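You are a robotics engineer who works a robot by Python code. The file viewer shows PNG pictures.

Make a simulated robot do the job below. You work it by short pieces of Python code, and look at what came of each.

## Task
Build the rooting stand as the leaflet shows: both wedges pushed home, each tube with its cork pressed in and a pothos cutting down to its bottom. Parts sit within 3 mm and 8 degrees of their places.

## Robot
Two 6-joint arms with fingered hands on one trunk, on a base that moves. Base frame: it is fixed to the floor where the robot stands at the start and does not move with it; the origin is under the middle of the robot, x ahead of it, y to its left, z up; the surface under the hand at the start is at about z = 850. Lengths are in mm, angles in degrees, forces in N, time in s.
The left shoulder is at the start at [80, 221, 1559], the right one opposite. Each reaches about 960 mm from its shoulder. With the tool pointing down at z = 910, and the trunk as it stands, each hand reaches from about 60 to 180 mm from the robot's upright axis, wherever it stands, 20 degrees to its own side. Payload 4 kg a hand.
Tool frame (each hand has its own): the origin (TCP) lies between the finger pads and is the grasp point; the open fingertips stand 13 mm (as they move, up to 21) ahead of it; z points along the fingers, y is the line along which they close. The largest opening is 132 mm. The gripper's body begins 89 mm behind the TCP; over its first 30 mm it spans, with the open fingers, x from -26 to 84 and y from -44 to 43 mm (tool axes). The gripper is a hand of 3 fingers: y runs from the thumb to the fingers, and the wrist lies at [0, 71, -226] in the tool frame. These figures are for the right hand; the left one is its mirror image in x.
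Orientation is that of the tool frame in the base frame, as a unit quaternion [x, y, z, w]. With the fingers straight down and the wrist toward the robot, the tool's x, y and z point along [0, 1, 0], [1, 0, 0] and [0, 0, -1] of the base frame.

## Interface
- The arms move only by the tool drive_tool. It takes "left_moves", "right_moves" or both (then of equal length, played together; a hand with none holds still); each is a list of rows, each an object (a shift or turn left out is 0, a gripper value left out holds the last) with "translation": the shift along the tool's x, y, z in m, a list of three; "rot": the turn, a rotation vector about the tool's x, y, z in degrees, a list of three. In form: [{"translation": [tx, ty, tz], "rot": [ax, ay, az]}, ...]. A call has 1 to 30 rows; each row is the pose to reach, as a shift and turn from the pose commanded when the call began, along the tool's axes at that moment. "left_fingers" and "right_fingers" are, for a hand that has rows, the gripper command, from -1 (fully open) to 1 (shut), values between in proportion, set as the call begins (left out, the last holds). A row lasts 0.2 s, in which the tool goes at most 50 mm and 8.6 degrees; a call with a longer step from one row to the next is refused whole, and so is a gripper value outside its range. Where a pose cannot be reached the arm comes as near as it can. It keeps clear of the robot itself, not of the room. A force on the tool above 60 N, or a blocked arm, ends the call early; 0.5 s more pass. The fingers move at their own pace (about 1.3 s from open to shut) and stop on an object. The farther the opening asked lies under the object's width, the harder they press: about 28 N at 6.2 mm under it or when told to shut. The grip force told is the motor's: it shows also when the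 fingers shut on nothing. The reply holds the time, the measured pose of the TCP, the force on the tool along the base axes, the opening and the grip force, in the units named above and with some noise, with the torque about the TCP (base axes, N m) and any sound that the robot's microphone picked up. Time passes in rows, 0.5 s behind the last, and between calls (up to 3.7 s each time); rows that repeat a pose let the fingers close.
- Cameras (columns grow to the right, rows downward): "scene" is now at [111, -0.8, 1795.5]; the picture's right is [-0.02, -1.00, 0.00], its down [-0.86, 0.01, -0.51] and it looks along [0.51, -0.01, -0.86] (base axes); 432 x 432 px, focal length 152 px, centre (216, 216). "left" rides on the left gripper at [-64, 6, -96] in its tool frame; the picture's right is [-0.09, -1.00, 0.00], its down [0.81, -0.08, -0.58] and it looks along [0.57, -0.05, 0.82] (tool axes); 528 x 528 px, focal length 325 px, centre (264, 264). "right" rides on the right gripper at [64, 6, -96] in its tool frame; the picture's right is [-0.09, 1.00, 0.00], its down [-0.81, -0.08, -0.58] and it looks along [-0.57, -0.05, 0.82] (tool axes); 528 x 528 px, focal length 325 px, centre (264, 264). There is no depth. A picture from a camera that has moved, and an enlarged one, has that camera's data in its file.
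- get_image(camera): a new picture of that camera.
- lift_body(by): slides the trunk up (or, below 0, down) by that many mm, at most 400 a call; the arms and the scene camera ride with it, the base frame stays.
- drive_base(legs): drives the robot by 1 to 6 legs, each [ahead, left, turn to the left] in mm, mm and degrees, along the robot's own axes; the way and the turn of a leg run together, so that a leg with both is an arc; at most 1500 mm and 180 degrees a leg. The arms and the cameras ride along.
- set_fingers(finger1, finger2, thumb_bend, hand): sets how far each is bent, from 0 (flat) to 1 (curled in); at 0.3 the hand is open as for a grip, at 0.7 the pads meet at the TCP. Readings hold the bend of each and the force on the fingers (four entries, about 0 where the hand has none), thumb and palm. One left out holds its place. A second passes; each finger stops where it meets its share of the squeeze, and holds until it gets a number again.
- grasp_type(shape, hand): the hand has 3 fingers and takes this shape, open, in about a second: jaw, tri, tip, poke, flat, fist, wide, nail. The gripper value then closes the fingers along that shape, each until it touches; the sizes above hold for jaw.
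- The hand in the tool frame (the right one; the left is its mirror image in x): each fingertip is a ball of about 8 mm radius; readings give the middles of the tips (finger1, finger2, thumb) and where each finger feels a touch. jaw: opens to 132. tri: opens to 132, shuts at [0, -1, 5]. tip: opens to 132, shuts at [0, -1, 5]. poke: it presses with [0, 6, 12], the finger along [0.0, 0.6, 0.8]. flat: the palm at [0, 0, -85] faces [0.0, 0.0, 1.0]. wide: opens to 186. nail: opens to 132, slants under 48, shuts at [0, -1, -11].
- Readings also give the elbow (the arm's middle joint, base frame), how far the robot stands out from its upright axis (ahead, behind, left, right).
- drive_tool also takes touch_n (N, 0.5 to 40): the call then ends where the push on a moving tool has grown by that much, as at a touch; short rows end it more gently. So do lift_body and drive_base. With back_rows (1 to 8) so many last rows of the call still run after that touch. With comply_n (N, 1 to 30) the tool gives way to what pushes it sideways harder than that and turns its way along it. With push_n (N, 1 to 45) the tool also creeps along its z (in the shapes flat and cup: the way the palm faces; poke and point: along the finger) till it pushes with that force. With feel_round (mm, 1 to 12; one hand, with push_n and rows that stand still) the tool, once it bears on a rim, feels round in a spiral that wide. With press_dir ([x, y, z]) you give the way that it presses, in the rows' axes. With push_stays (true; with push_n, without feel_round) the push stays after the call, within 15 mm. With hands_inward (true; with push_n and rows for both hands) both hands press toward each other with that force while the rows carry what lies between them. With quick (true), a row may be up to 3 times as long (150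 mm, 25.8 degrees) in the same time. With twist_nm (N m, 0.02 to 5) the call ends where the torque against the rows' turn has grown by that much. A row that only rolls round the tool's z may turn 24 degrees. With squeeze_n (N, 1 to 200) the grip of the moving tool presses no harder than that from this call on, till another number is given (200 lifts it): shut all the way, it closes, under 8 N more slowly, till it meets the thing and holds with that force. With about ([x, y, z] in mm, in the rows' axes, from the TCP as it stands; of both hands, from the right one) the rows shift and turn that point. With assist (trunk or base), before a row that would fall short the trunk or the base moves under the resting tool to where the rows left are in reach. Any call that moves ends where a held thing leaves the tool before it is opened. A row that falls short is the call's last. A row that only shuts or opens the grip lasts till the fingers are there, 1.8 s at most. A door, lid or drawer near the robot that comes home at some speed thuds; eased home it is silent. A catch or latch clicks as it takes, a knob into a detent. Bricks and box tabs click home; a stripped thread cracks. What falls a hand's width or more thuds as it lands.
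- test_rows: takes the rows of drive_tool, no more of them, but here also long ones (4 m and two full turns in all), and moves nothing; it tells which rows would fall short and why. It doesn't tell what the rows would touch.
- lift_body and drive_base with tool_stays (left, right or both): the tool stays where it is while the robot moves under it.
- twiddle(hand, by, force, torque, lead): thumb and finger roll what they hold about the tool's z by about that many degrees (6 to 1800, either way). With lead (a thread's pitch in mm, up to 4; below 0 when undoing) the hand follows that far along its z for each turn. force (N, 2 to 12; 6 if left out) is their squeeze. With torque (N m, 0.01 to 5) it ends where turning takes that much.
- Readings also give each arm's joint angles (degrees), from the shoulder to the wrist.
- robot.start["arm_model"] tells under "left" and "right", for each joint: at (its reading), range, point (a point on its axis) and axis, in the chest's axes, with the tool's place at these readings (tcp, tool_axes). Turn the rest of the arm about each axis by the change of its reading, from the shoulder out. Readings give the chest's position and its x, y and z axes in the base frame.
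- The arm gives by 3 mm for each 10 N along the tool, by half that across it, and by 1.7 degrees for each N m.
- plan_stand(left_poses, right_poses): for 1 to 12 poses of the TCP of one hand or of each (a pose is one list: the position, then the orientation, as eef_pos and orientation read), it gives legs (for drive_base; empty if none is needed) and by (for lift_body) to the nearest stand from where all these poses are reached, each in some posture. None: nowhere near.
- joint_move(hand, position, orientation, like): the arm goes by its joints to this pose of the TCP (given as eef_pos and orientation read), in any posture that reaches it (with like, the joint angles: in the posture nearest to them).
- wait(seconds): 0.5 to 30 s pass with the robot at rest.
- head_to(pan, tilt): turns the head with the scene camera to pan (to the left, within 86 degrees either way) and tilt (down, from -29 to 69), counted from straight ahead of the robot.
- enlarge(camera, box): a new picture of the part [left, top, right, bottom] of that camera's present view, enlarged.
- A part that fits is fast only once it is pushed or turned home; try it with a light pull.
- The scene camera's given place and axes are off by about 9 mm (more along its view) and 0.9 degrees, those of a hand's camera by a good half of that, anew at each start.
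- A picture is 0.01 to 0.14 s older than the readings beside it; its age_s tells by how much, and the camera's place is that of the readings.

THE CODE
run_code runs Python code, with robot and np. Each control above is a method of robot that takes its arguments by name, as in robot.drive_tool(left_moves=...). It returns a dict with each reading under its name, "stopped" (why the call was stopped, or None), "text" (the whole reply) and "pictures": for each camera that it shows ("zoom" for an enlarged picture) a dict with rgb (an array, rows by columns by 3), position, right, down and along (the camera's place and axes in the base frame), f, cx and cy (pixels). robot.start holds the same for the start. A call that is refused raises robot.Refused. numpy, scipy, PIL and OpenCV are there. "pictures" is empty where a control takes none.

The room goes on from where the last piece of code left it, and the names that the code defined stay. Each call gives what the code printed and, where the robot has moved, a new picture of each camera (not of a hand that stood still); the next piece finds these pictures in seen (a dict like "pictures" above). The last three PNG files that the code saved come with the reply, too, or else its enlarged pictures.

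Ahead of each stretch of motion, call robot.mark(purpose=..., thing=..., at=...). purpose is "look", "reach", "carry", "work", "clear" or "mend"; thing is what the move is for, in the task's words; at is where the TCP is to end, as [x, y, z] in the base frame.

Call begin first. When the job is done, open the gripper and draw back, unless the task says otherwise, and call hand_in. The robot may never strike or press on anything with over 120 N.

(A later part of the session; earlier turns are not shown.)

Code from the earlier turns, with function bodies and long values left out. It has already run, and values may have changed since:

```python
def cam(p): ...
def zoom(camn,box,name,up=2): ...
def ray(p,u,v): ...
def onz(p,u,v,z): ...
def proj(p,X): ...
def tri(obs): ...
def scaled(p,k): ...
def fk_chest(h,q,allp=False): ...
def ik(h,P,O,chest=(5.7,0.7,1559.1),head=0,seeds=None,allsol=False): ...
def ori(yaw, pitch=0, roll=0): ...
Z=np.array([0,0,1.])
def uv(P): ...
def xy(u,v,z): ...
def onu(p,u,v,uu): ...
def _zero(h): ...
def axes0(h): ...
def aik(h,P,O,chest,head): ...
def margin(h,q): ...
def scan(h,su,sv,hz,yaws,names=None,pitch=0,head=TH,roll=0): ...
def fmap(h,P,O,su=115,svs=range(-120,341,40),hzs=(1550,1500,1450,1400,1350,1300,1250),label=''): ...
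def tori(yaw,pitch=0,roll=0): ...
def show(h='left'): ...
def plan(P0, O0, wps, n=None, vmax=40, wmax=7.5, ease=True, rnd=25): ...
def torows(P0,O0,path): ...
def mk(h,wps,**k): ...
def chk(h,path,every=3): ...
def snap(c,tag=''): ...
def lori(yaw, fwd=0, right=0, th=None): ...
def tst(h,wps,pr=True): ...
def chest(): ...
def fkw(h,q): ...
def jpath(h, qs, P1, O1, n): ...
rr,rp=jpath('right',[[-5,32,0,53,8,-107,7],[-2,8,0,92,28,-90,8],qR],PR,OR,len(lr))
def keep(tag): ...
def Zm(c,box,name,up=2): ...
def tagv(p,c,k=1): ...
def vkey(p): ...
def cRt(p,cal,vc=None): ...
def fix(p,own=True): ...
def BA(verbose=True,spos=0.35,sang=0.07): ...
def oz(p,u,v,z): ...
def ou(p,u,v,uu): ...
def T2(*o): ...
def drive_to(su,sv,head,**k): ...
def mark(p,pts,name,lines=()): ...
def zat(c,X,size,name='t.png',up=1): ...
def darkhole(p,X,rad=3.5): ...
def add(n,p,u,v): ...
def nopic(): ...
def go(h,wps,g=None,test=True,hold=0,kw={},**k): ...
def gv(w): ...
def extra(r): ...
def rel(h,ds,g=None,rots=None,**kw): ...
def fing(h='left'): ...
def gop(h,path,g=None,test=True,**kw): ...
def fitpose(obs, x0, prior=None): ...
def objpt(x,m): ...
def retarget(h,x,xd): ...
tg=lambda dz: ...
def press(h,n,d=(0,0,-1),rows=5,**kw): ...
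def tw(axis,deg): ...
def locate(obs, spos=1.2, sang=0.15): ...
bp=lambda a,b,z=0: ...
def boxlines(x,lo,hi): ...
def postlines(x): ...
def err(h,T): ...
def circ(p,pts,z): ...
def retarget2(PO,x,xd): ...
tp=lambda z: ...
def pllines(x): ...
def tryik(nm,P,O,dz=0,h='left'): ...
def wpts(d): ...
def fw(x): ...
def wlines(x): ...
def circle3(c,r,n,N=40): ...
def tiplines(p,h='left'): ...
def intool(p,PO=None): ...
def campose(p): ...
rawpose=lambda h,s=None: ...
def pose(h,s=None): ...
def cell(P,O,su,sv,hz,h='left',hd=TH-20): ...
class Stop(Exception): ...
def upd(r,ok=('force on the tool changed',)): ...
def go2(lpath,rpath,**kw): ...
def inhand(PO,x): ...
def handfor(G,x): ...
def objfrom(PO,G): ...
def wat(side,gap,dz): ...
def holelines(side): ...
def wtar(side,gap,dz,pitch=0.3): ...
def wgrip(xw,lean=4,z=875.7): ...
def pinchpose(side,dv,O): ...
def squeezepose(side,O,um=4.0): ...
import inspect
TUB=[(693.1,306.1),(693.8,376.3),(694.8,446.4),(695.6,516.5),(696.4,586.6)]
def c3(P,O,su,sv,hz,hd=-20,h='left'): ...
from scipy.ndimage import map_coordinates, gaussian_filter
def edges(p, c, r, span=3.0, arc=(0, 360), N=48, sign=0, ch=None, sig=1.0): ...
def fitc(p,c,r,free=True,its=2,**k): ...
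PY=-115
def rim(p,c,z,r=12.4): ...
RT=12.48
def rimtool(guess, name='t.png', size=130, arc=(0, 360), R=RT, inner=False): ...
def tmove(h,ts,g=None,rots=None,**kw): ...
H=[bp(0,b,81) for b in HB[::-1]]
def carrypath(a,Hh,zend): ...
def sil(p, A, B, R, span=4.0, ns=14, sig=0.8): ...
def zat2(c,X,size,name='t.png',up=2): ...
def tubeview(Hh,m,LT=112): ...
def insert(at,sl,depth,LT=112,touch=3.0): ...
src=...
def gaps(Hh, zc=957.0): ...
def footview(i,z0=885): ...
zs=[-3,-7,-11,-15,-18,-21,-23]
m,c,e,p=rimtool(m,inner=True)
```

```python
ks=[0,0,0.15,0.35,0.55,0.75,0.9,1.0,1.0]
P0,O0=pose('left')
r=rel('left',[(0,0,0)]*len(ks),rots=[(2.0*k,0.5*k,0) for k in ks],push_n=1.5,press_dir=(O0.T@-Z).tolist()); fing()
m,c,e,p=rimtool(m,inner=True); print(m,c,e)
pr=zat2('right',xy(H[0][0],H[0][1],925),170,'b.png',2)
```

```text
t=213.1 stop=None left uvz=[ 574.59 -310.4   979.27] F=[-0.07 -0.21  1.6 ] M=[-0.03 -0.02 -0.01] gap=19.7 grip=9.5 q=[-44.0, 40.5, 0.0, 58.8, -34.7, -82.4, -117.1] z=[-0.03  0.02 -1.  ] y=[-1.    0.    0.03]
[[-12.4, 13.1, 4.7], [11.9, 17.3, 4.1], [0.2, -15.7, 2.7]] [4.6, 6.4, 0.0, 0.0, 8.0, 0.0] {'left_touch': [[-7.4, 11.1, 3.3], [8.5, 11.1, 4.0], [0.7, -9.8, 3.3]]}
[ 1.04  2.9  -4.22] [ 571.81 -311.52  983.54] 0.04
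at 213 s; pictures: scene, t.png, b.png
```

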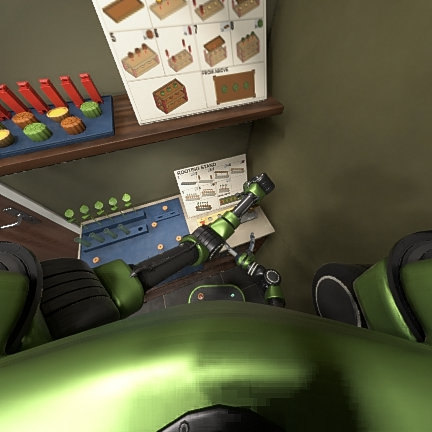

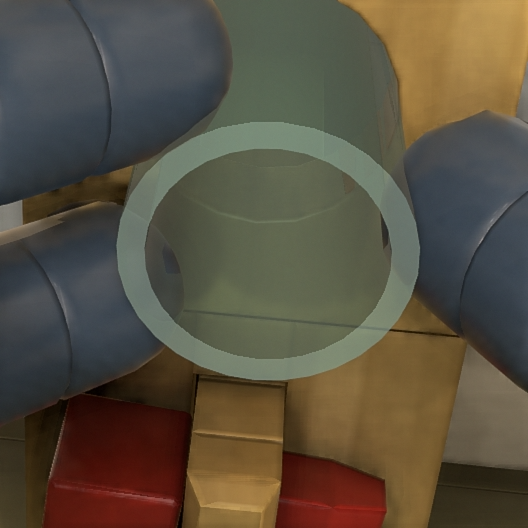

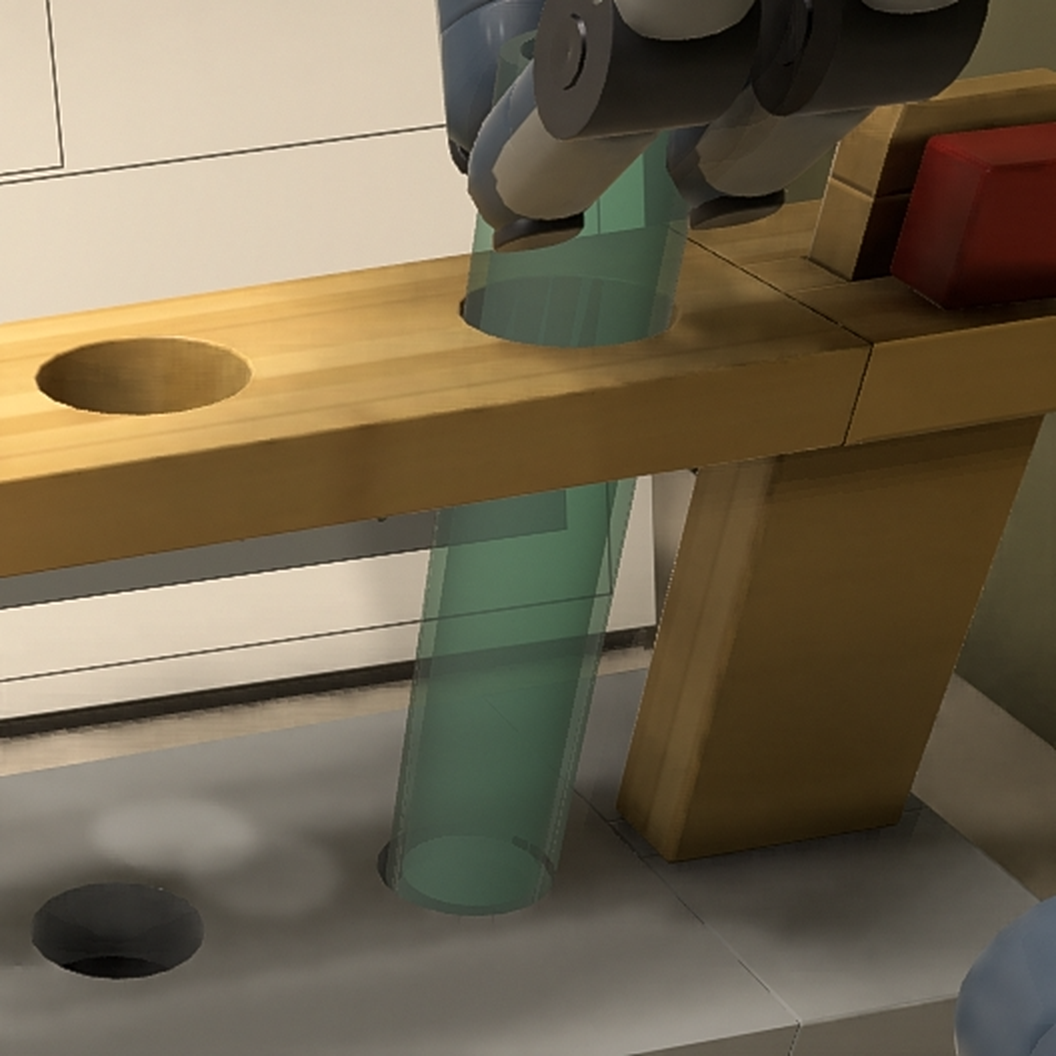

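```python
robot.mark(purpose='mend',thing='tube',at=xy(H[0][0],H[0][1],981).tolist())
r=rel('left',[(0,0,0.6),(0,0,1.2),(0,0,2.0)],rots=[(0,0,0),(-0.4,-0.1,0),(-1.0,-0.25,0)]); fing()
m,c,e,p=rimtool(m,inner=True); print(m,c,e)
n,off=footview(0,z0=882)
pr=zat2('right',xy(H[0][0],H[0][1],874),50,'c.png',2)
```

```text
t=214.5 stop=None left uvz=[ 573.14 -312.04  980.42] F=[ 0.01 -0.1  -1.2 ] M=[-0.04  0.01  0.03] gap=19.6 grip=8.4 q=[-43.9, 40.0, 0.0, 60.0, -34.3, -82.4, -117.2] z=[-0.03  0.01 -1.  ] y=[-1.    0.    0.03]
[[-12.5, 14.5, 5.4], [11.9, 17.3, 4.1], [-0.1, -17.1, 3.7]] [3.7, 5.2, 0.0, 0.1, 6.1, 0.0] {'left_touch': [[-6.9, 10.6, 5.1], [7.9, 13.2, 3.4], [1.1, -9.5, 3.1]]}
[ 1.23  3.   -3.62] [ 570.24 -313.27  984.12] 0.04
base hole [-1.14  0.6   0.  ] 0.07 n [ 0.5   0.87 -0.  ] foot off -0.52 at plate 0.84 k 0.992
plate hole off base hole 0.8
left: plate hole [-1.88  0.91  0.  ] 0.05 rim [-1.1   1.52 30.66] [ 1.23  3.   -3.61]
at 214 s; pictures: scene, t.png, a.png, c.png
```

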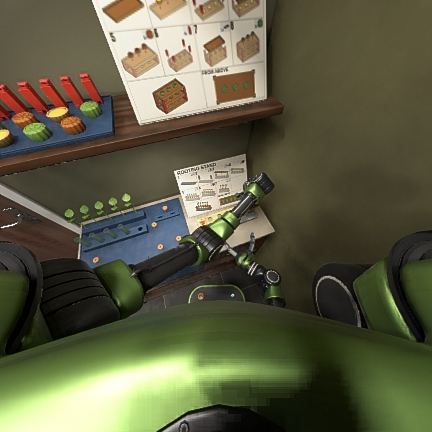

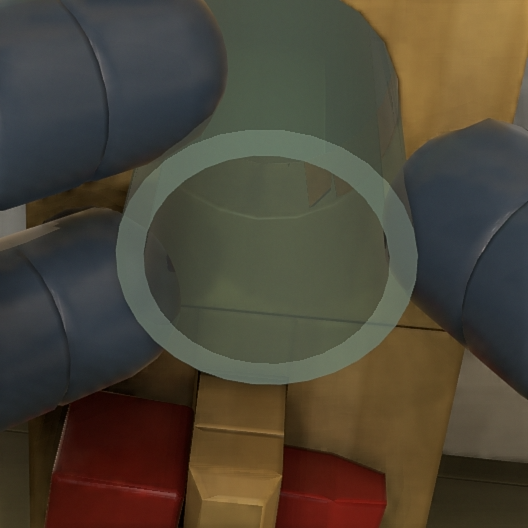

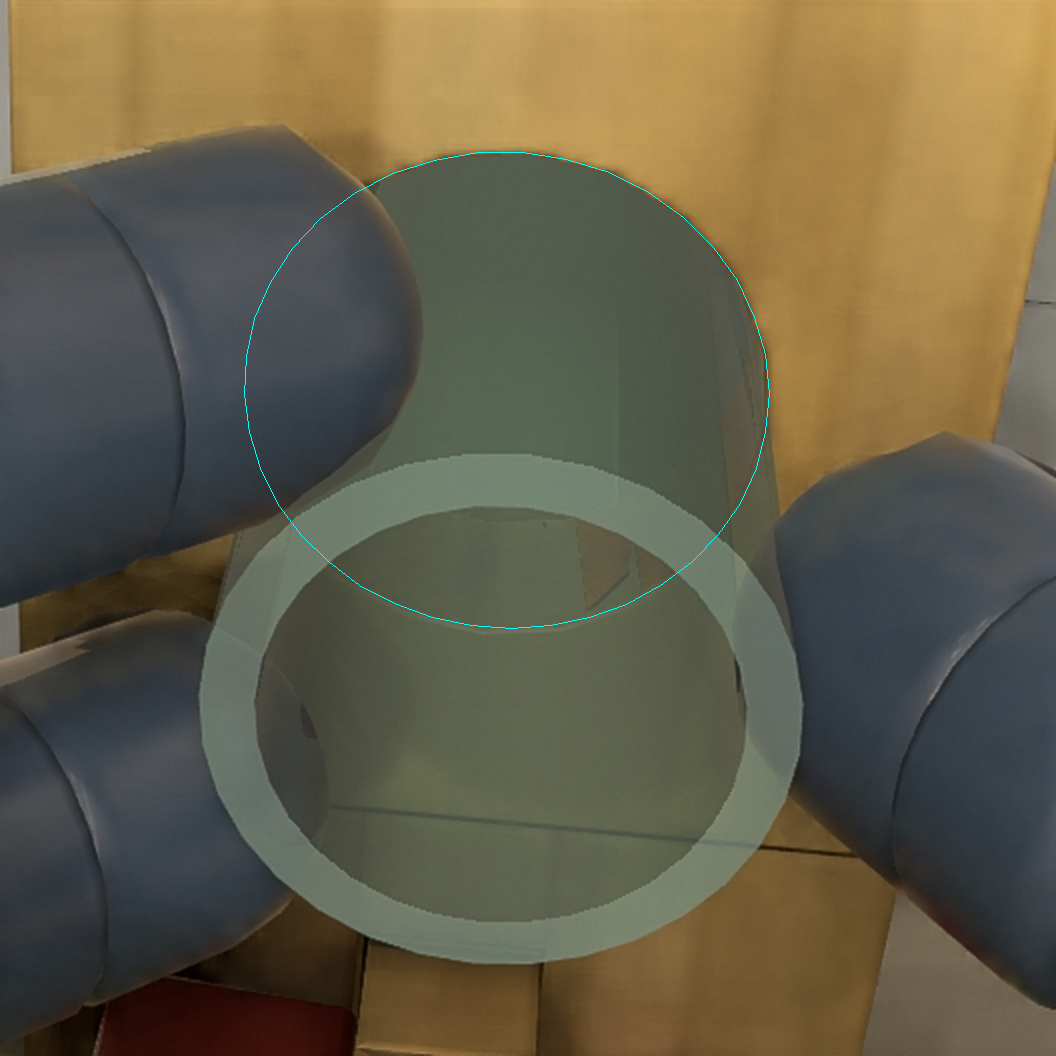

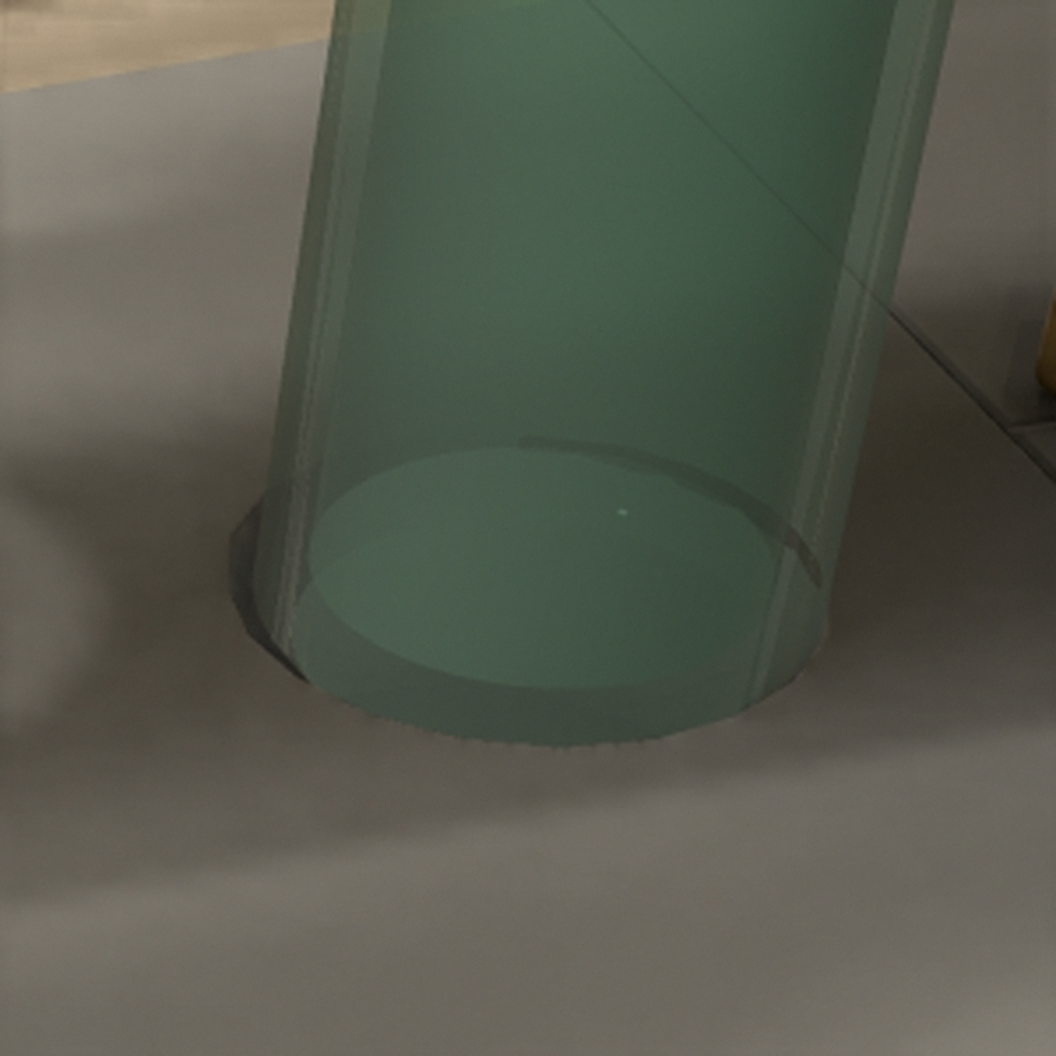

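```python
r=rel('left',[(-0.9,0.3,-0.2)],rots=[(0.5,0.1,0)])
n,off=footview(0,z0=882)
pr=zat2('right',xy(H[0][0],H[0][1],874),50,'c.png',2)
```

```text
t=215.0 stop=None left uvz=[ 572.08 -311.02  980.23] F=[ 0.26 -0.47 -0.3 ] M=[-0.03 -0.    0.  ] gap=19.6 grip=7.8 q=[-44.1, 40.0, 0.0, 60.0, -34.6, -82.8, -117.2] z=[-0.03  0.01 -1.  ] y=[-1.    0.01  0.03]
base hole [-1.11  0.7   0.  ] 0.1 n [ 0.5   0.87 -0.  ] foot off -0.09 at plate 0.89 k 1.0
plate hole off base hole 0.71
left: plate hole [-1.5   1.05  0.  ] 0.06 rim [-2.16  2.48 30.39] [ 1.25  3.   -3.54]
at 215 s; pictures: scene, t.png, a.png, c.png
```

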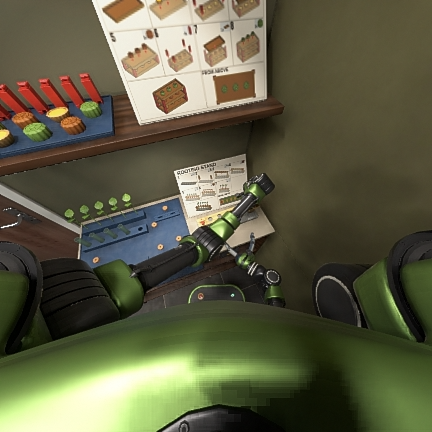

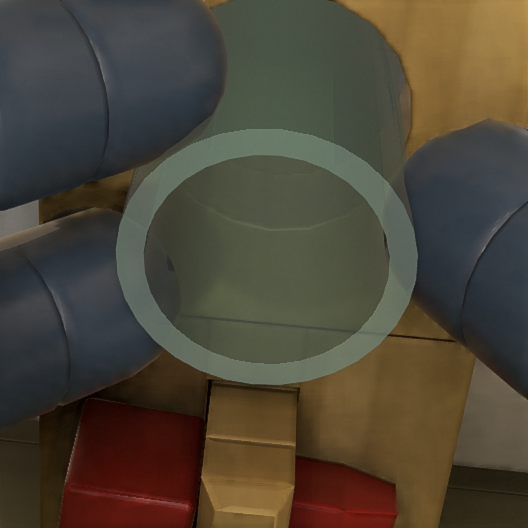

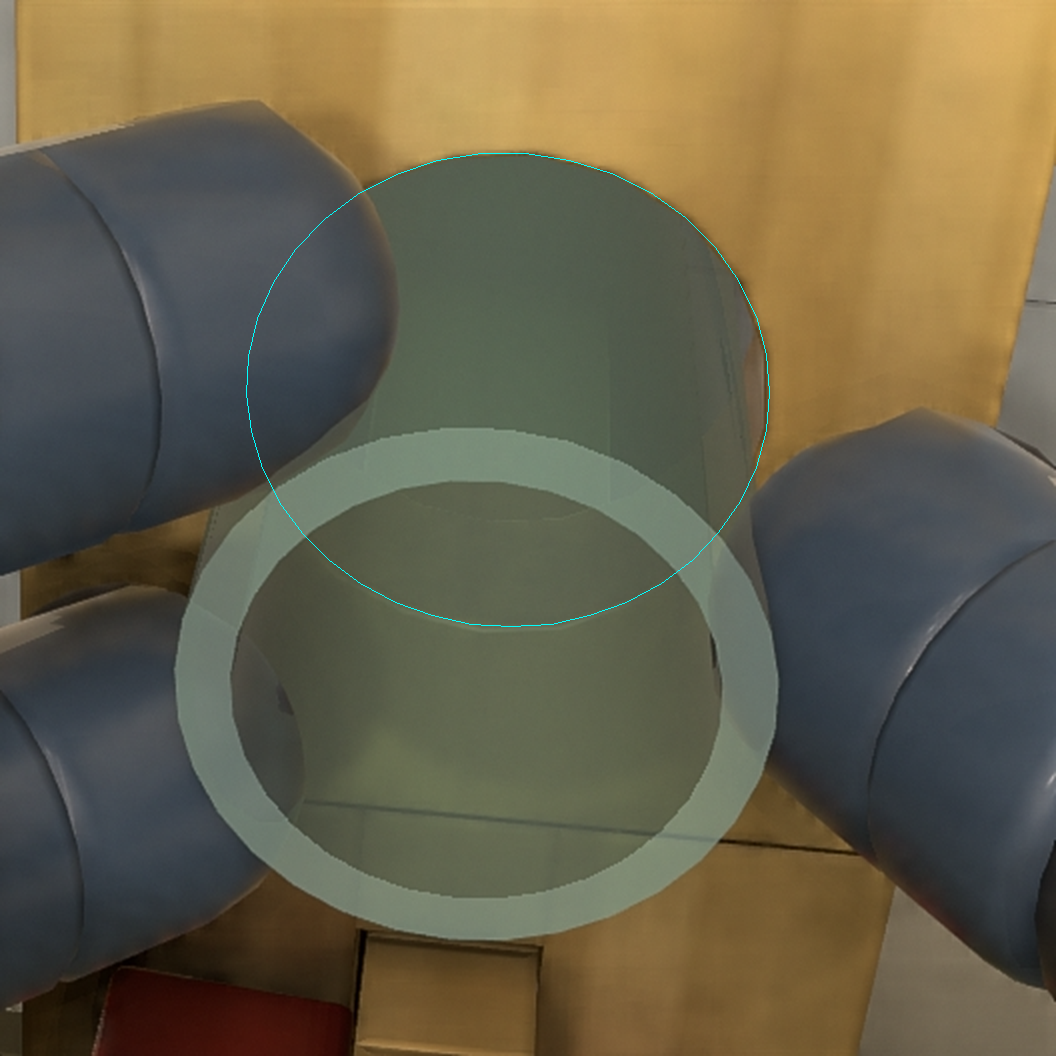

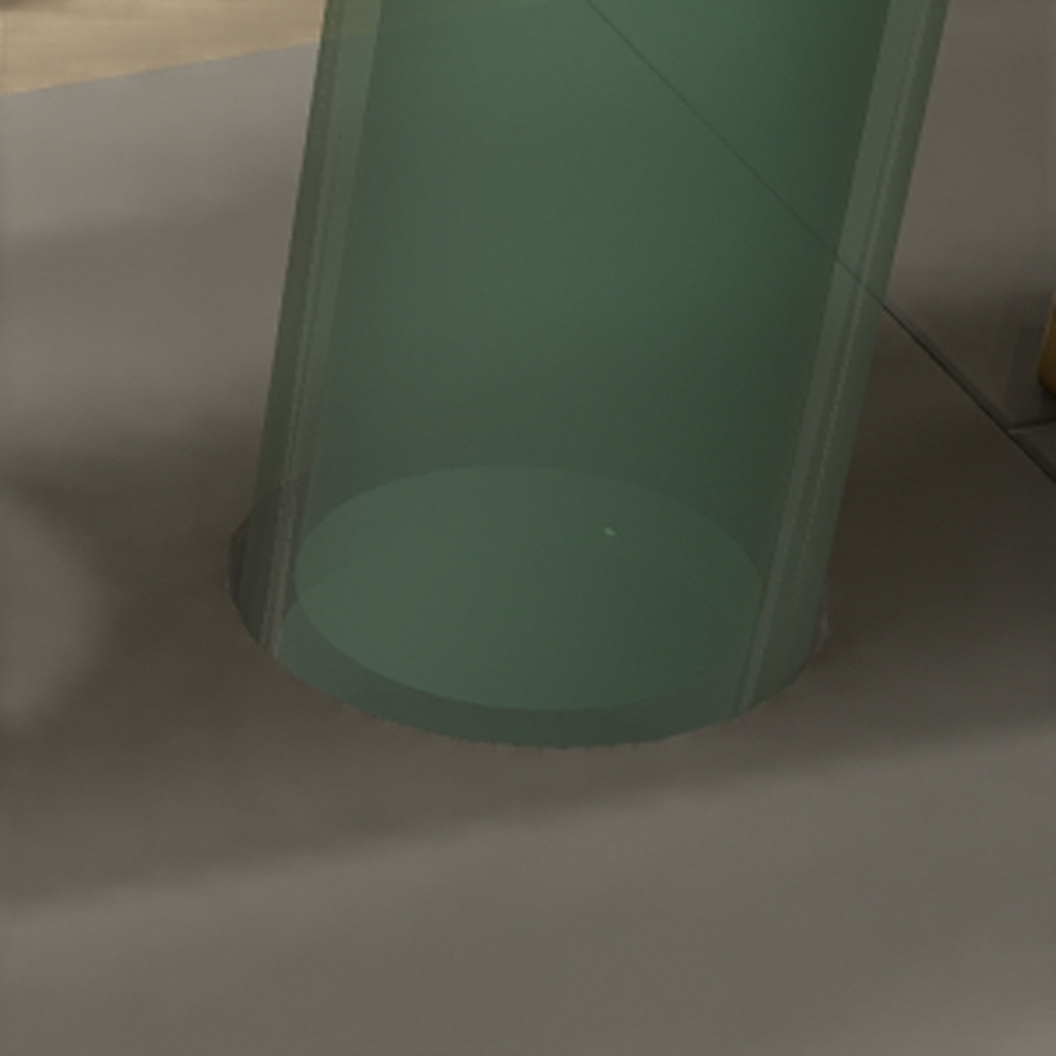

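```python
robot.mark(purpose='carry',thing='tube',at=xy(H[0][0],H[0][1],972).tolist())
zs=[-2.5,-5.5,-8,-10,-11.5]
r=rel('left',[(0,0,z) for z in zs],touch_n=3.0); fing()
m,c,e,p=rimtool(m,inner=True); print(m,c,e)
pr=zat2('right',xy(H[0][0],H[0][1],925),170,'b.png',2)
```

```text
t=216.3 stop=None left uvz=[ 571.25 -310.57  968.9 ] F=[0.59 0.08 2.  ] M=[-0.    0.03  0.02] gap=19.6 grip=7.6 q=[-44.1, 40.0, 0.0, 58.1, -34.8, -81.4, -116.2] z=[-0.03  0.02 -1.  ] y=[-1.    0.    0.03]
[[-12.5, 14.5, 5.4], [11.9, 17.3, 4.1], [-0.1, -17.1, 3.7]] [3.7, 5.3, 0.0, 0.0, 6.3, 0.1] {'left_touch': [[-7.7, 10.9, 5.6], [7.8, 13.0, 3.7], [1.4, -10.5, 3.2]]}
[ 1.41  2.99 -3.55] [ 568.35 -312.04  972.5 ] 0.01
at 216 s; pictures: scene, left, t.png, b.png
```

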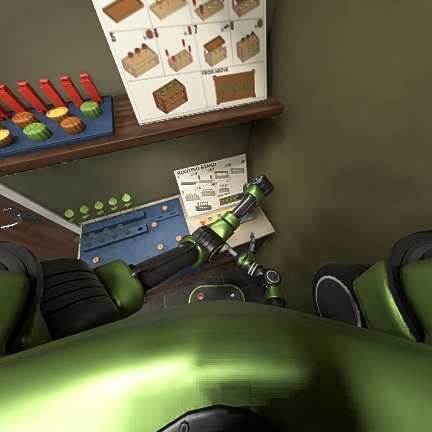

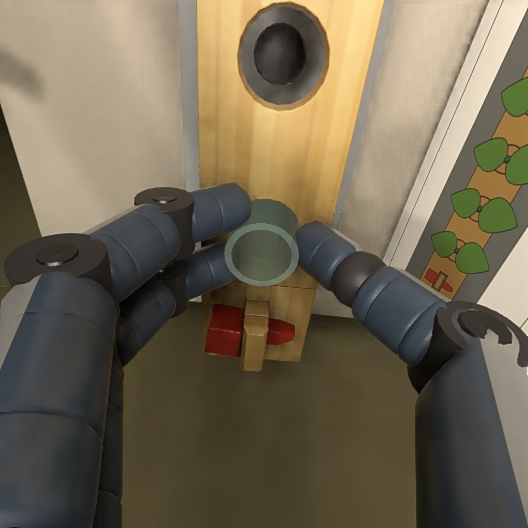

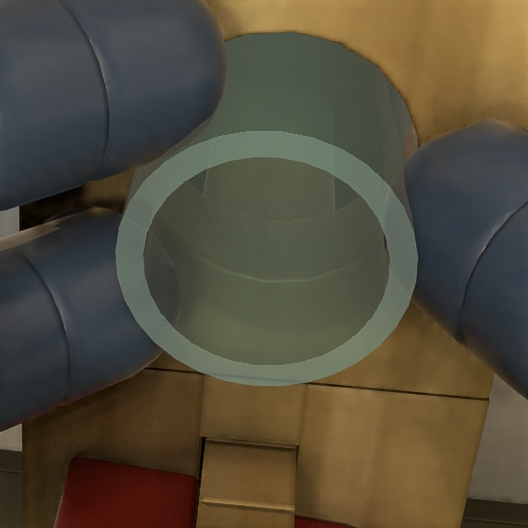

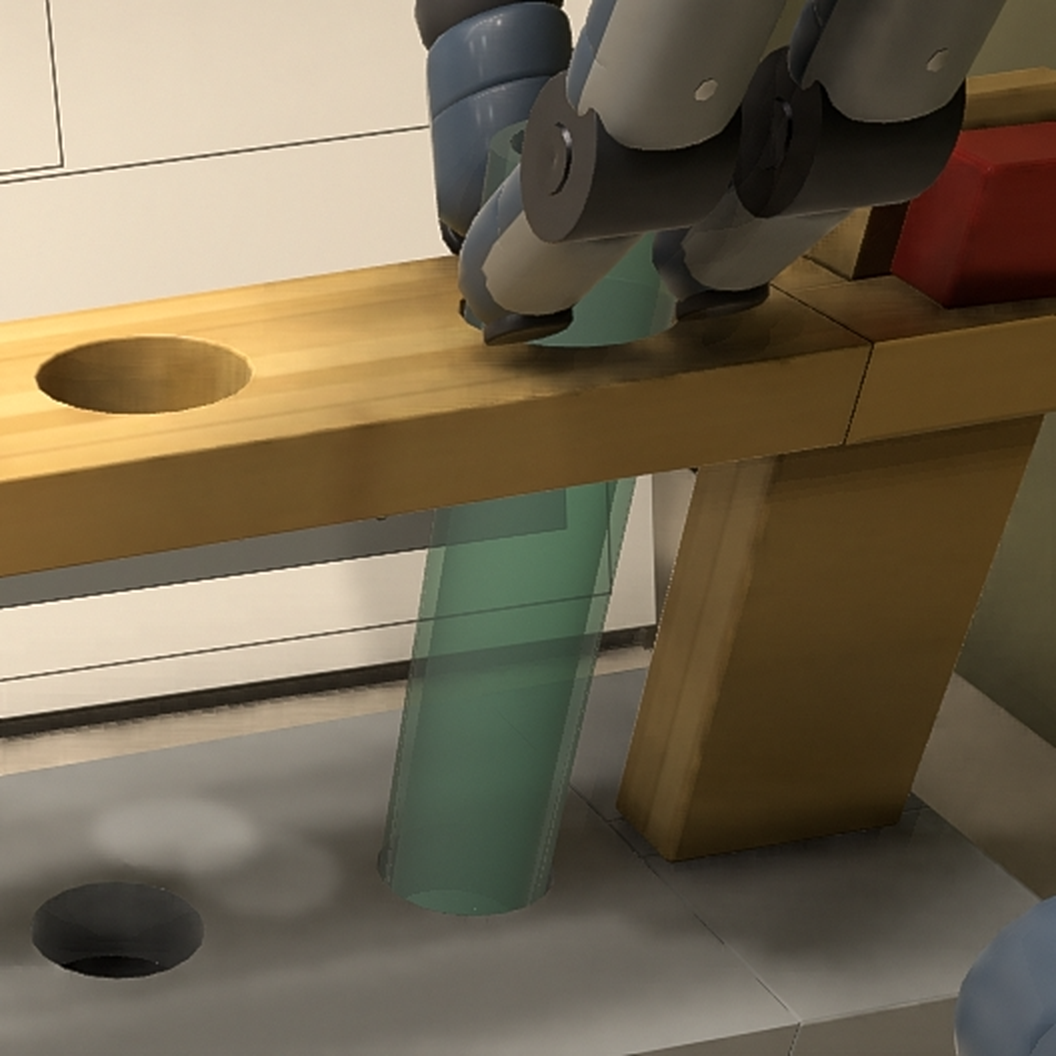

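```python
GT=np.array([0.0,3.4,-2.2])
def totube(k):
    P0,O0=pose('left'); a=uv(P0); t=np.array(TUB[k])+(2.2,3.2)
    robot.mark(purpose='clear',thing='tube',at=xy(a[0],a[1],1000).tolist())
    wps=[(xy(a[0],a[1],1000),O0),(xy(a[0]+10,a[1]+35,1020),tori(-178)),(xy(655,max(60,a[1]+190),1025),tori(-150)),(xy(t[0]-3,t[1]-25,1022),tori(PY)),(xy(t[0],t[1],1008),tori(PY)),(xy(t[0],t[1],998),tori(PY))]
    path=plan(P0,O0,wps,rnd=12,vmax=44)
    path=[(P0+[0,0,2],O0)]+path
    robot.mark(purpose='reach',thing='tube',at=xy(t[0],t[1],971).tolist())
    gop('left',path,g=gv(36))
    P0,O0=pose('left'); g=O0.T@(xy(TUB[k][0]+1,TUB[k][1],974.5)-P0)
    m,c,e,p=rimtool(g); print('rim',m,c,e); return m
m=totube(1)
pr=zat2('right',xy(H[0][0],H[0][1],925),170,'b.png',2)
mark(pr,[],'b.png',[circle3(xy(H[0][0],H[0][1]+0.8,972.45),RT,Z)])
```

```text
t=221.5 stop=None left uvz=[699.63 376.78 994.28] F=[-0.77  0.5  -0.4 ] M=[-0.01 -0.04  0.04] gap=36.8 grip=0.0 q=[29.8, 12.2, 0.0, 105.9, -31.8, -92.4, -133.4] z=[-0. -0. -1.] y=[-0.42 -0.91  0.  ]
rim [-3.2   3.52 19.12] [695.2  374.89 975.18] 0.02
at 222 s; pictures: scene, left, t.png, b.png
```

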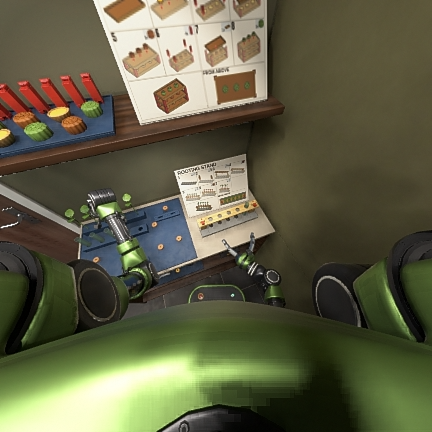

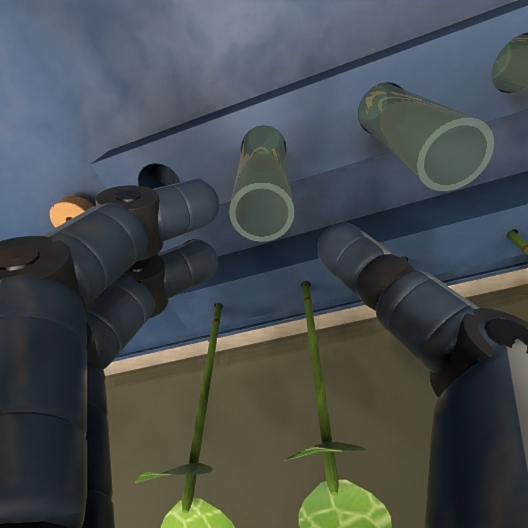

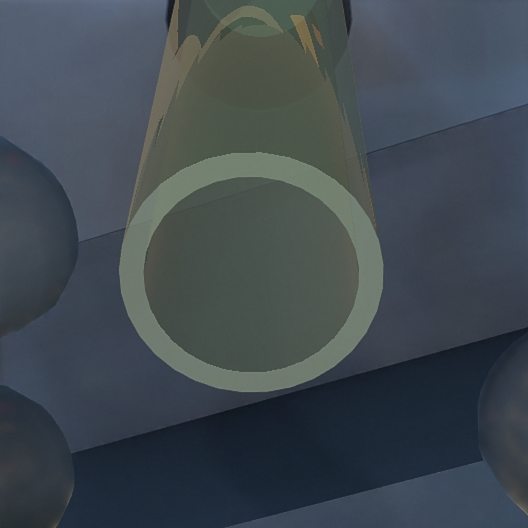

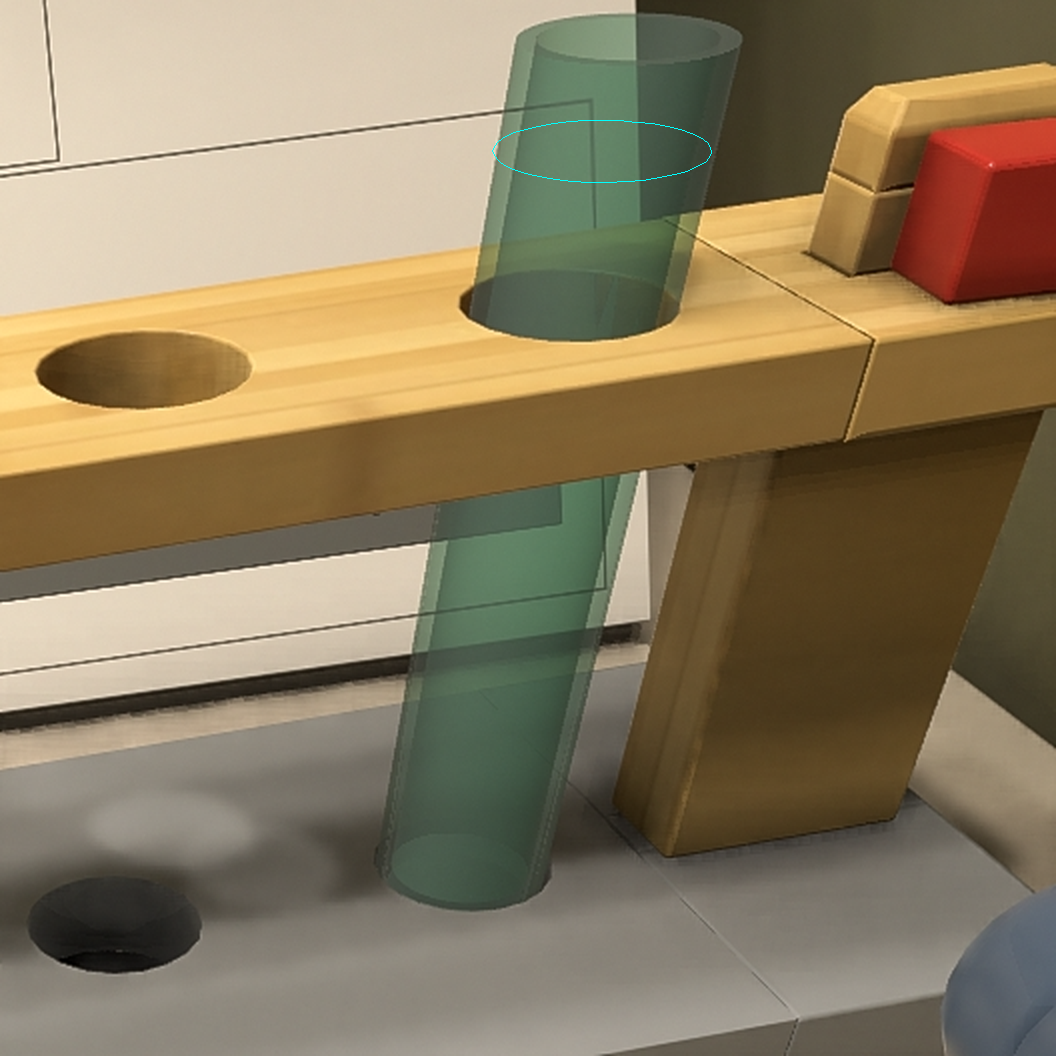

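```python
def picktube(m):
    d=m-GT
    tmove('left',[d*[.8,.8,.3],d*[1,1,.75],d])
    m,c,e,p=rimtool(GT,inner=True); print('rim',m,e)
    if abs(m[0]-GT[0])>0.9 or abs(m[1]-GT[1])>1.3:
        tmove('left',[m-GT]); m,c,e,p=rimtool(GT,inner=True); print('rim',m,e)
    if abs(m[0]-GT[0])>1.1 or abs(m[1]-GT[1])>1.5: raise Stop('off centre')
    tmove('left',[(0,0,0)],g=gv(16.5)); fing()
    m,c,e,p=rimtool(GT,inner=True); print('held',m,e); return m
m=picktube(m)
```

```text
t=222.6 stop=None left uvz=[695.31 379.22 974.73] F=[-0.24  0.27  1.  ] M=[0.01 0.01 0.03] gap=36.8 grip=0.0 q=[30.2, 10.8, 0.0, 104.5, -31.5, -89.7, -132.2] z=[-0.   -0.01 -1.  ] y=[-0.42 -0.91  0.01]
rim [ 1.19  4.32 -0.33] 0.01
t=223.3 stop=None left uvz=[695.09 378.35 973.18] F=[0.  0.  0.4] M=[ 0.    0.   -0.02] gap=36.8 grip=0.0 q=[30.0, 10.7, 0.0, 104.4, -31.7, -89.7, -131.9] z=[-0. -0. -1.] y=[-0.42 -0.91  0.  ]
rim [ 0.54  3.06 -1.51] 0.01
t=224.7 stop=None left uvz=[695.2  378.03 973.11] F=[ 0.21 -0.07 -0.3 ] M=[-0.01 -0.   -0.04] gap=21.2 grip=21.8 q=[30.0, 10.7, 0.0, 104.3, -31.6, -89.7, -131.9] z=[-0.   -0.01 -1.  ] y=[-0.42 -0.91  0.01]
[[-12.1, 16.1, 4.3], [13.1, 16.2, 4.1], [0.8, -15.0, 1.9]] [9.2, 11.7, 0.0, 0.0, 18.3, 0.0] {'left_touch': [[-7.3, 12.2, 4.5], [8.6, 11.7, 4.2], [0.9, -9.8, 1.5]]}
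held [ 0.33  3.3  -2.86] 0.04
at 225 s; pictures: scene, left, t.png
```

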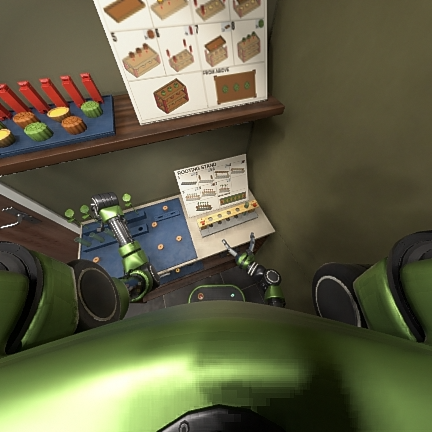

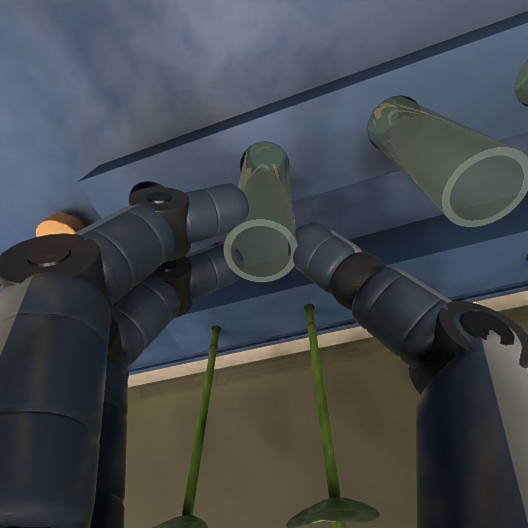

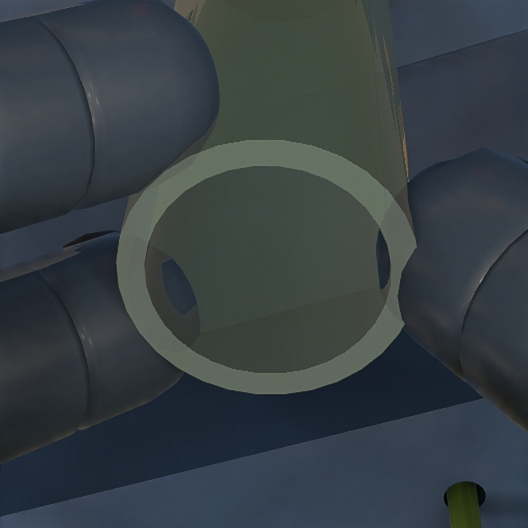

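```python
OPL=tw((0,1,0),1.6)@tori(180)
def carrytube(i,m,off=(4.3,1.6)):
    P0,O0=pose('left'); a=uv(P0); Hh=H[i]; T=Hh[:2]+off
    robot.mark(purpose='carry',thing='tube',at=xy(T[0],T[1],971).tolist())
    wps=[(xy(a[0],a[1],1024),O0),(xy(648,max(60,Hh[1]+190),1090),tori(-150)),(xy(T[0]+26,T[1]+40,1092),tw((0,1,0),1.6)@tori(-178)),(xy(T[0],T[1],1086),OPL),(xy(T[0],T[1],1071),OPL)]
    path=[(P0+[0,0,5],O0)]+plan(P0+[0,0,5],O0,wps,rnd=10)
    gop('left',path); fing()
    m,c,e,p=rimtool(m,inner=True); print('held',m,e)
    return m
m=carrytube(1,m)
at,sl=gaps(H[1],zc=965)
```

```text
t=230.3 stop=None left uvz=[ 578.07 -254.91 1069.73] F=[0.13 0.52 0.1 ] M=[ 0.04 -0.01  0.  ] gap=20.2 grip=15.3 q=[-40.9, 35.3, 0.0, 83.6, -33.0, -96.8, -129.7] z=[-0.03  0.   -1.  ] y=[-1.    0.    0.03]
[[-12.0, 14.5, 3.9], [11.5, 15.4, 3.2], [-0.3, -15.9, 2.9]] [6.1, 9.1, 0.0, 0.1, 12.8, 0.1] {'left_touch': [[-6.8, 12.0, 4.5], [8.3, 10.8, 3.6], [1.7, -10.3, 2.8]]}
held [ 0.64  2.59 -2.15] 0.04
left r 15.11 e 0.17 off 2.2 3.0 k 1.055
right r 13.46 e 0.04 off 2.9 2.9 k 1.0
off [2.   2.37] lean over 110 [ 2.42 -0.86]
at 230 s; pictures: scene, left, t.png, a.png, b.png
```

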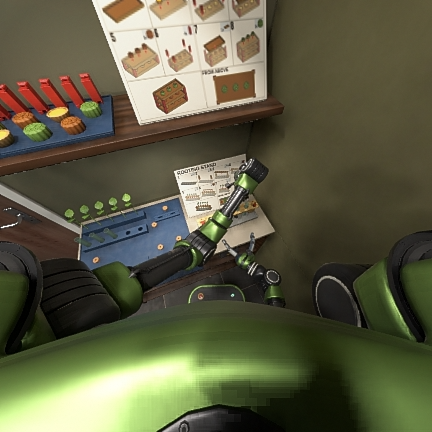

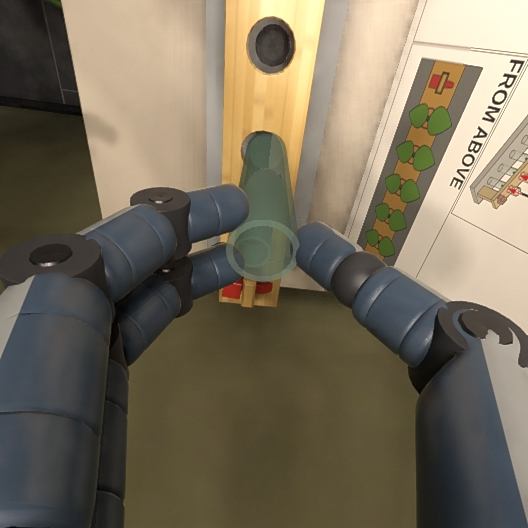

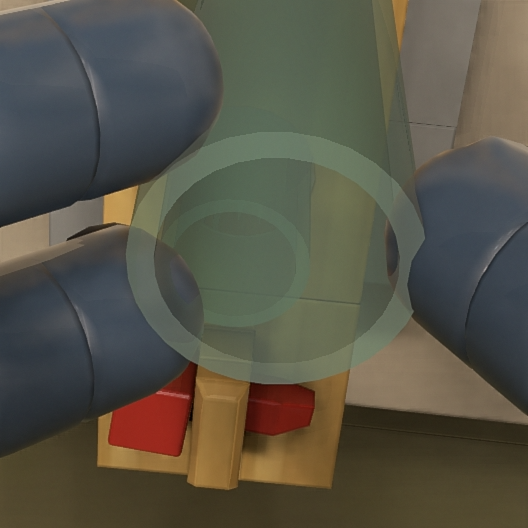

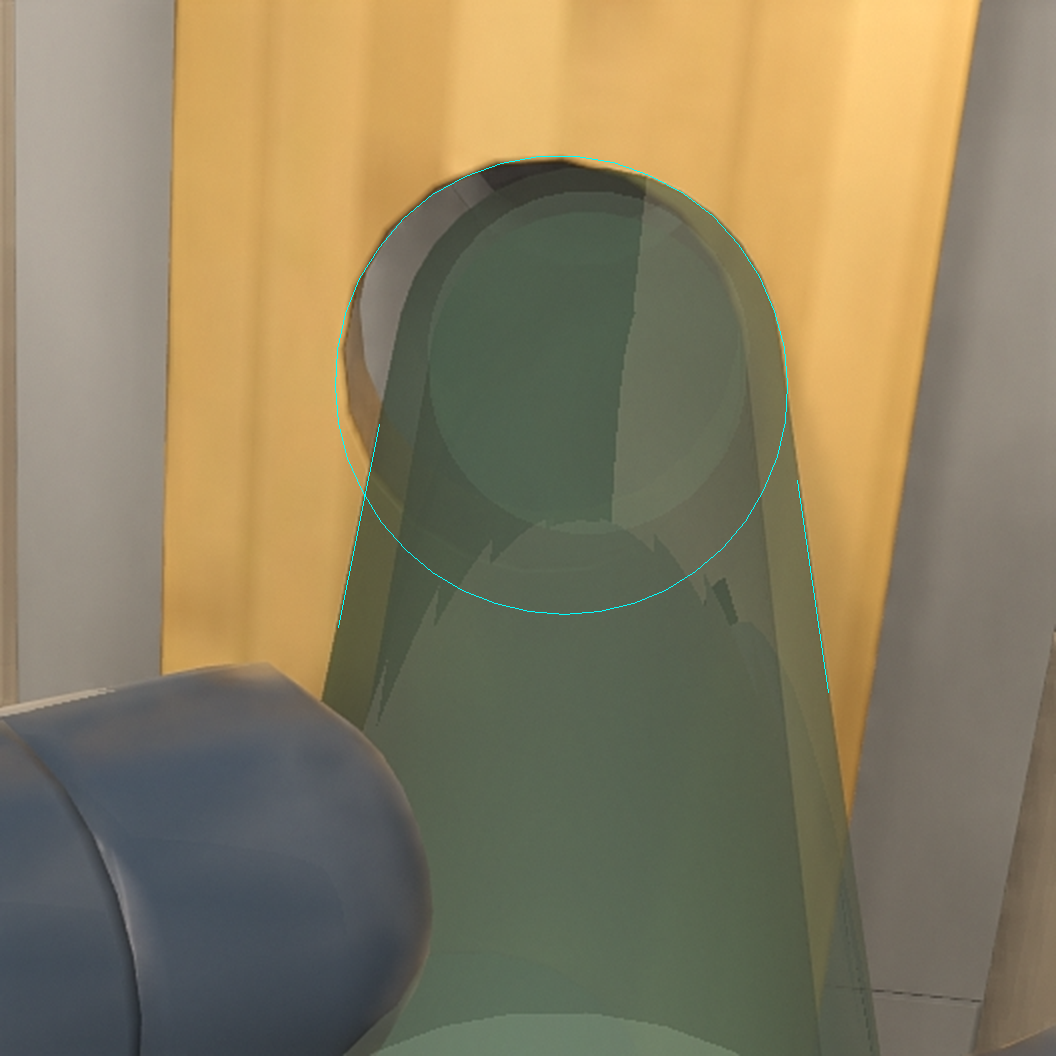

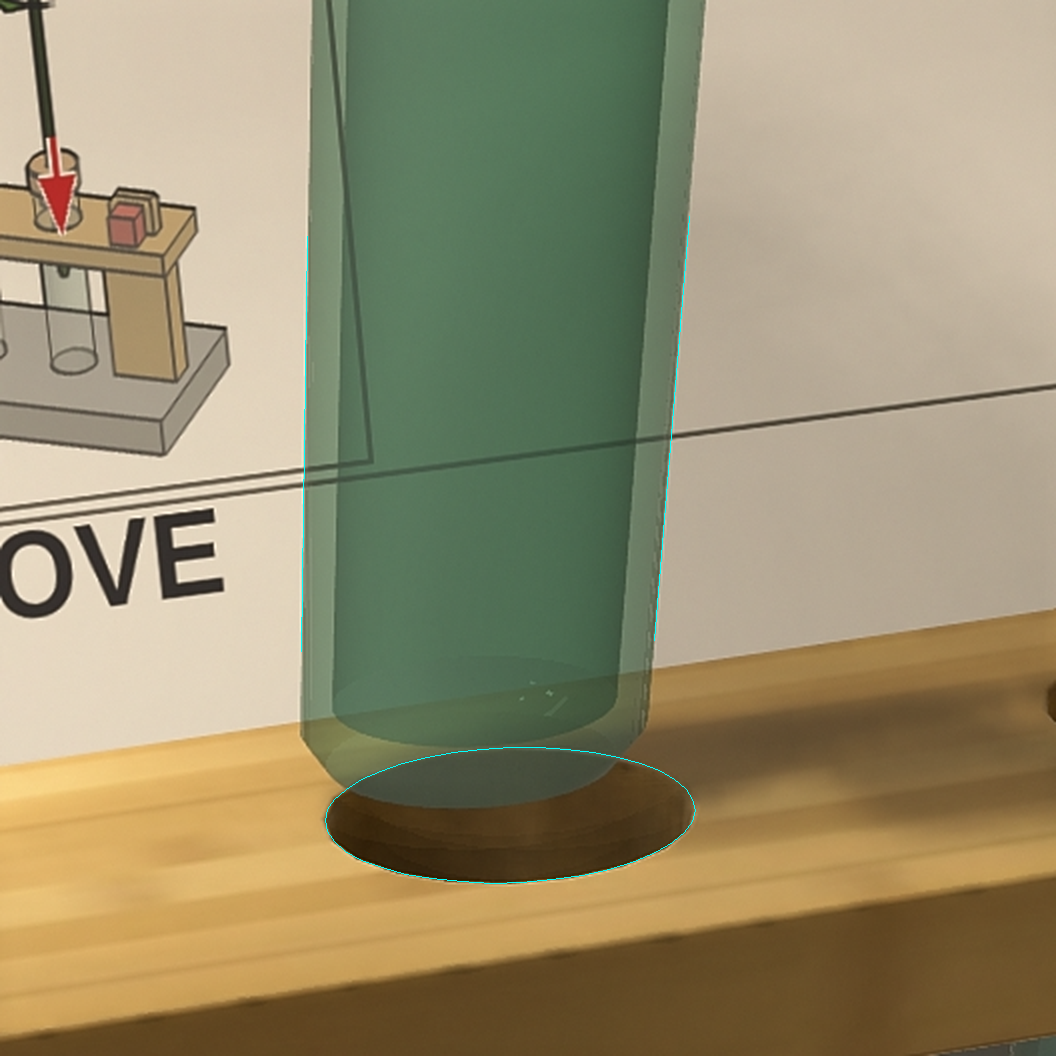

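```python
def platemid(p,Hh,vs=(0,5,10,15,20)):
    q=fix(p); g=p['rgb'].astype(float); g=gaussian_filter(g[...,0]-g[...,2],1.2); out=[]
    for dv in vs:
        e=[]
        for sg in(-1,1):
            s=Hh[0]+sg*np.linspace(19,31,121); px=proj(q,np.array([xy(x,Hh[1]+dv,Hh[2]) for x in s]))
            pr=map_coordinates(g,[px[:,1]-.5,px[:,0]-.5],order=1,mode='nearest'); d=-np.gradient(pr); i=d.argmax(); w=np.maximum(d-0.6*d[i],0)*(np.abs(np.arange(121)-i)<8); e.append(w@s/w.sum())
        out.append((np.mean(e)+dv*np.sin(np.radians(0.3)),e[1]-e[0]))
    out=np.array(out); return np.median(out[:,0]),np.median(out[:,1]),np.ptp(out[:,0])
def gaps(Hh,zc=957.0):
    res=[]
    p=zat2('left',xy(Hh[0],Hh[1],zc+6),130,'a.png',2)
    um,wd,sp=platemid(p,Hh); P0,O0=pose('left')
    pr=zat2('right',xy(Hh[0],Hh[1],zc+8),100,'b.png',2)
    cr,rr,e,E=fitc(pr,Hh,13.4,free=False,sign=1,span=3.0,arc=(70,250),ch=(1,0.3,-0.5),its=3,sig=1.5,N=60)
    for cam,p_,c,dz,name in(('left',p,np.array([um,Hh[1]+1.3,Hh[2]]),36,'a.png'),('right',pr,cr,26,'b.png')):
        A=np.r_[c[:2],zc]; B=np.r_[c[:2],zc+dz]
        n,o0,o1,k,L=sil(p_,A,B,RT,span=6,sig=1.2,ns=20)
        mark(p_,[],name,L+[circle3(xy(*c),13.4,Z)])
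        s=(o1-o0)/dz; res.append((n[:2],o0-s*(zc-Hh[2]),s)); print(cam,'off',round(o0,2),round(o1,2),'k',round(k,3),'hole',c-Hh,(round(wd,1),round(sp,2)) if cam=='left' else round(e,2))
    N=np.array([r[0] for r in res]); at=np.linalg.solve(N,[r[1] for r in res]); sl=np.linalg.solve(N,[r[2] for r in res])
    print('off',at,'lean over 110',sl*110); return at,sl
src=inspect.getsource(sil).replace('np.linspace(0.96,1.055,13)','np.linspace(0.95,1.09,19)'); exec(src)
p=zat2('left',xy(*H[2]),110,'t.png',2); c,rr,e,E=fitc(p,H[2],13.4,sign=1,span=3.5,ch=(1,0.3,-0.5),its=3,sig=1.5); print(c-H[2],rr,e,platemid(p,H[2],(-8,-4,0,4,8))[0]-H[2][0])
at,sl=gaps(H[1],zc=965)
```

```text
Traceback (most recent call last):
  File "code158", line 23, in <module>
    src=inspect.getsource(sil).replace('np.linspace(0.96,1.055,13)','np.linspace(0.95,1.09,19)'); exec(src)
        ~~~~~~~~~~~~~~~~~^^^^^
OSError: could not get source code
at 230 s; pictures: none, as the robot has not moved
```

```python
src=src.replace('np.linspace(0.96,1.055,13)','np.linspace(0.95,1.09,19)'); exec(src)
p=zat2('left',xy(*H[2]),110,'t.png',2); c,rr,e,E=fitc(p,H[2],13.4,sign=1,span=3.5,ch=(1,0.3,-0.5),its=3,sig=1.5); print(c-H[2],rr,e,platemid(p,H[2],(-8,-4,0,4,8))[0]-H[2][0])
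at,sl=gaps(H[1],zc=965)
```

```text
[-0.79  2.81  0.  ] 12.86241767354156 0.08657876427161249 -0.6399367244828227
left off 3.6 4.3 k 1.059 hole [-0.7  1.3  0. ] (np.float64(49.9), np.float64(0.02))
right off 2.9 2.9 k 0.997 hole [ 2.61 -0.32  0.  ] 0.05
off [3.46 1.85] lean over 110 [ 2.11 -0.75]
at 230 s; pictures: t.png, a.png, b.png
```

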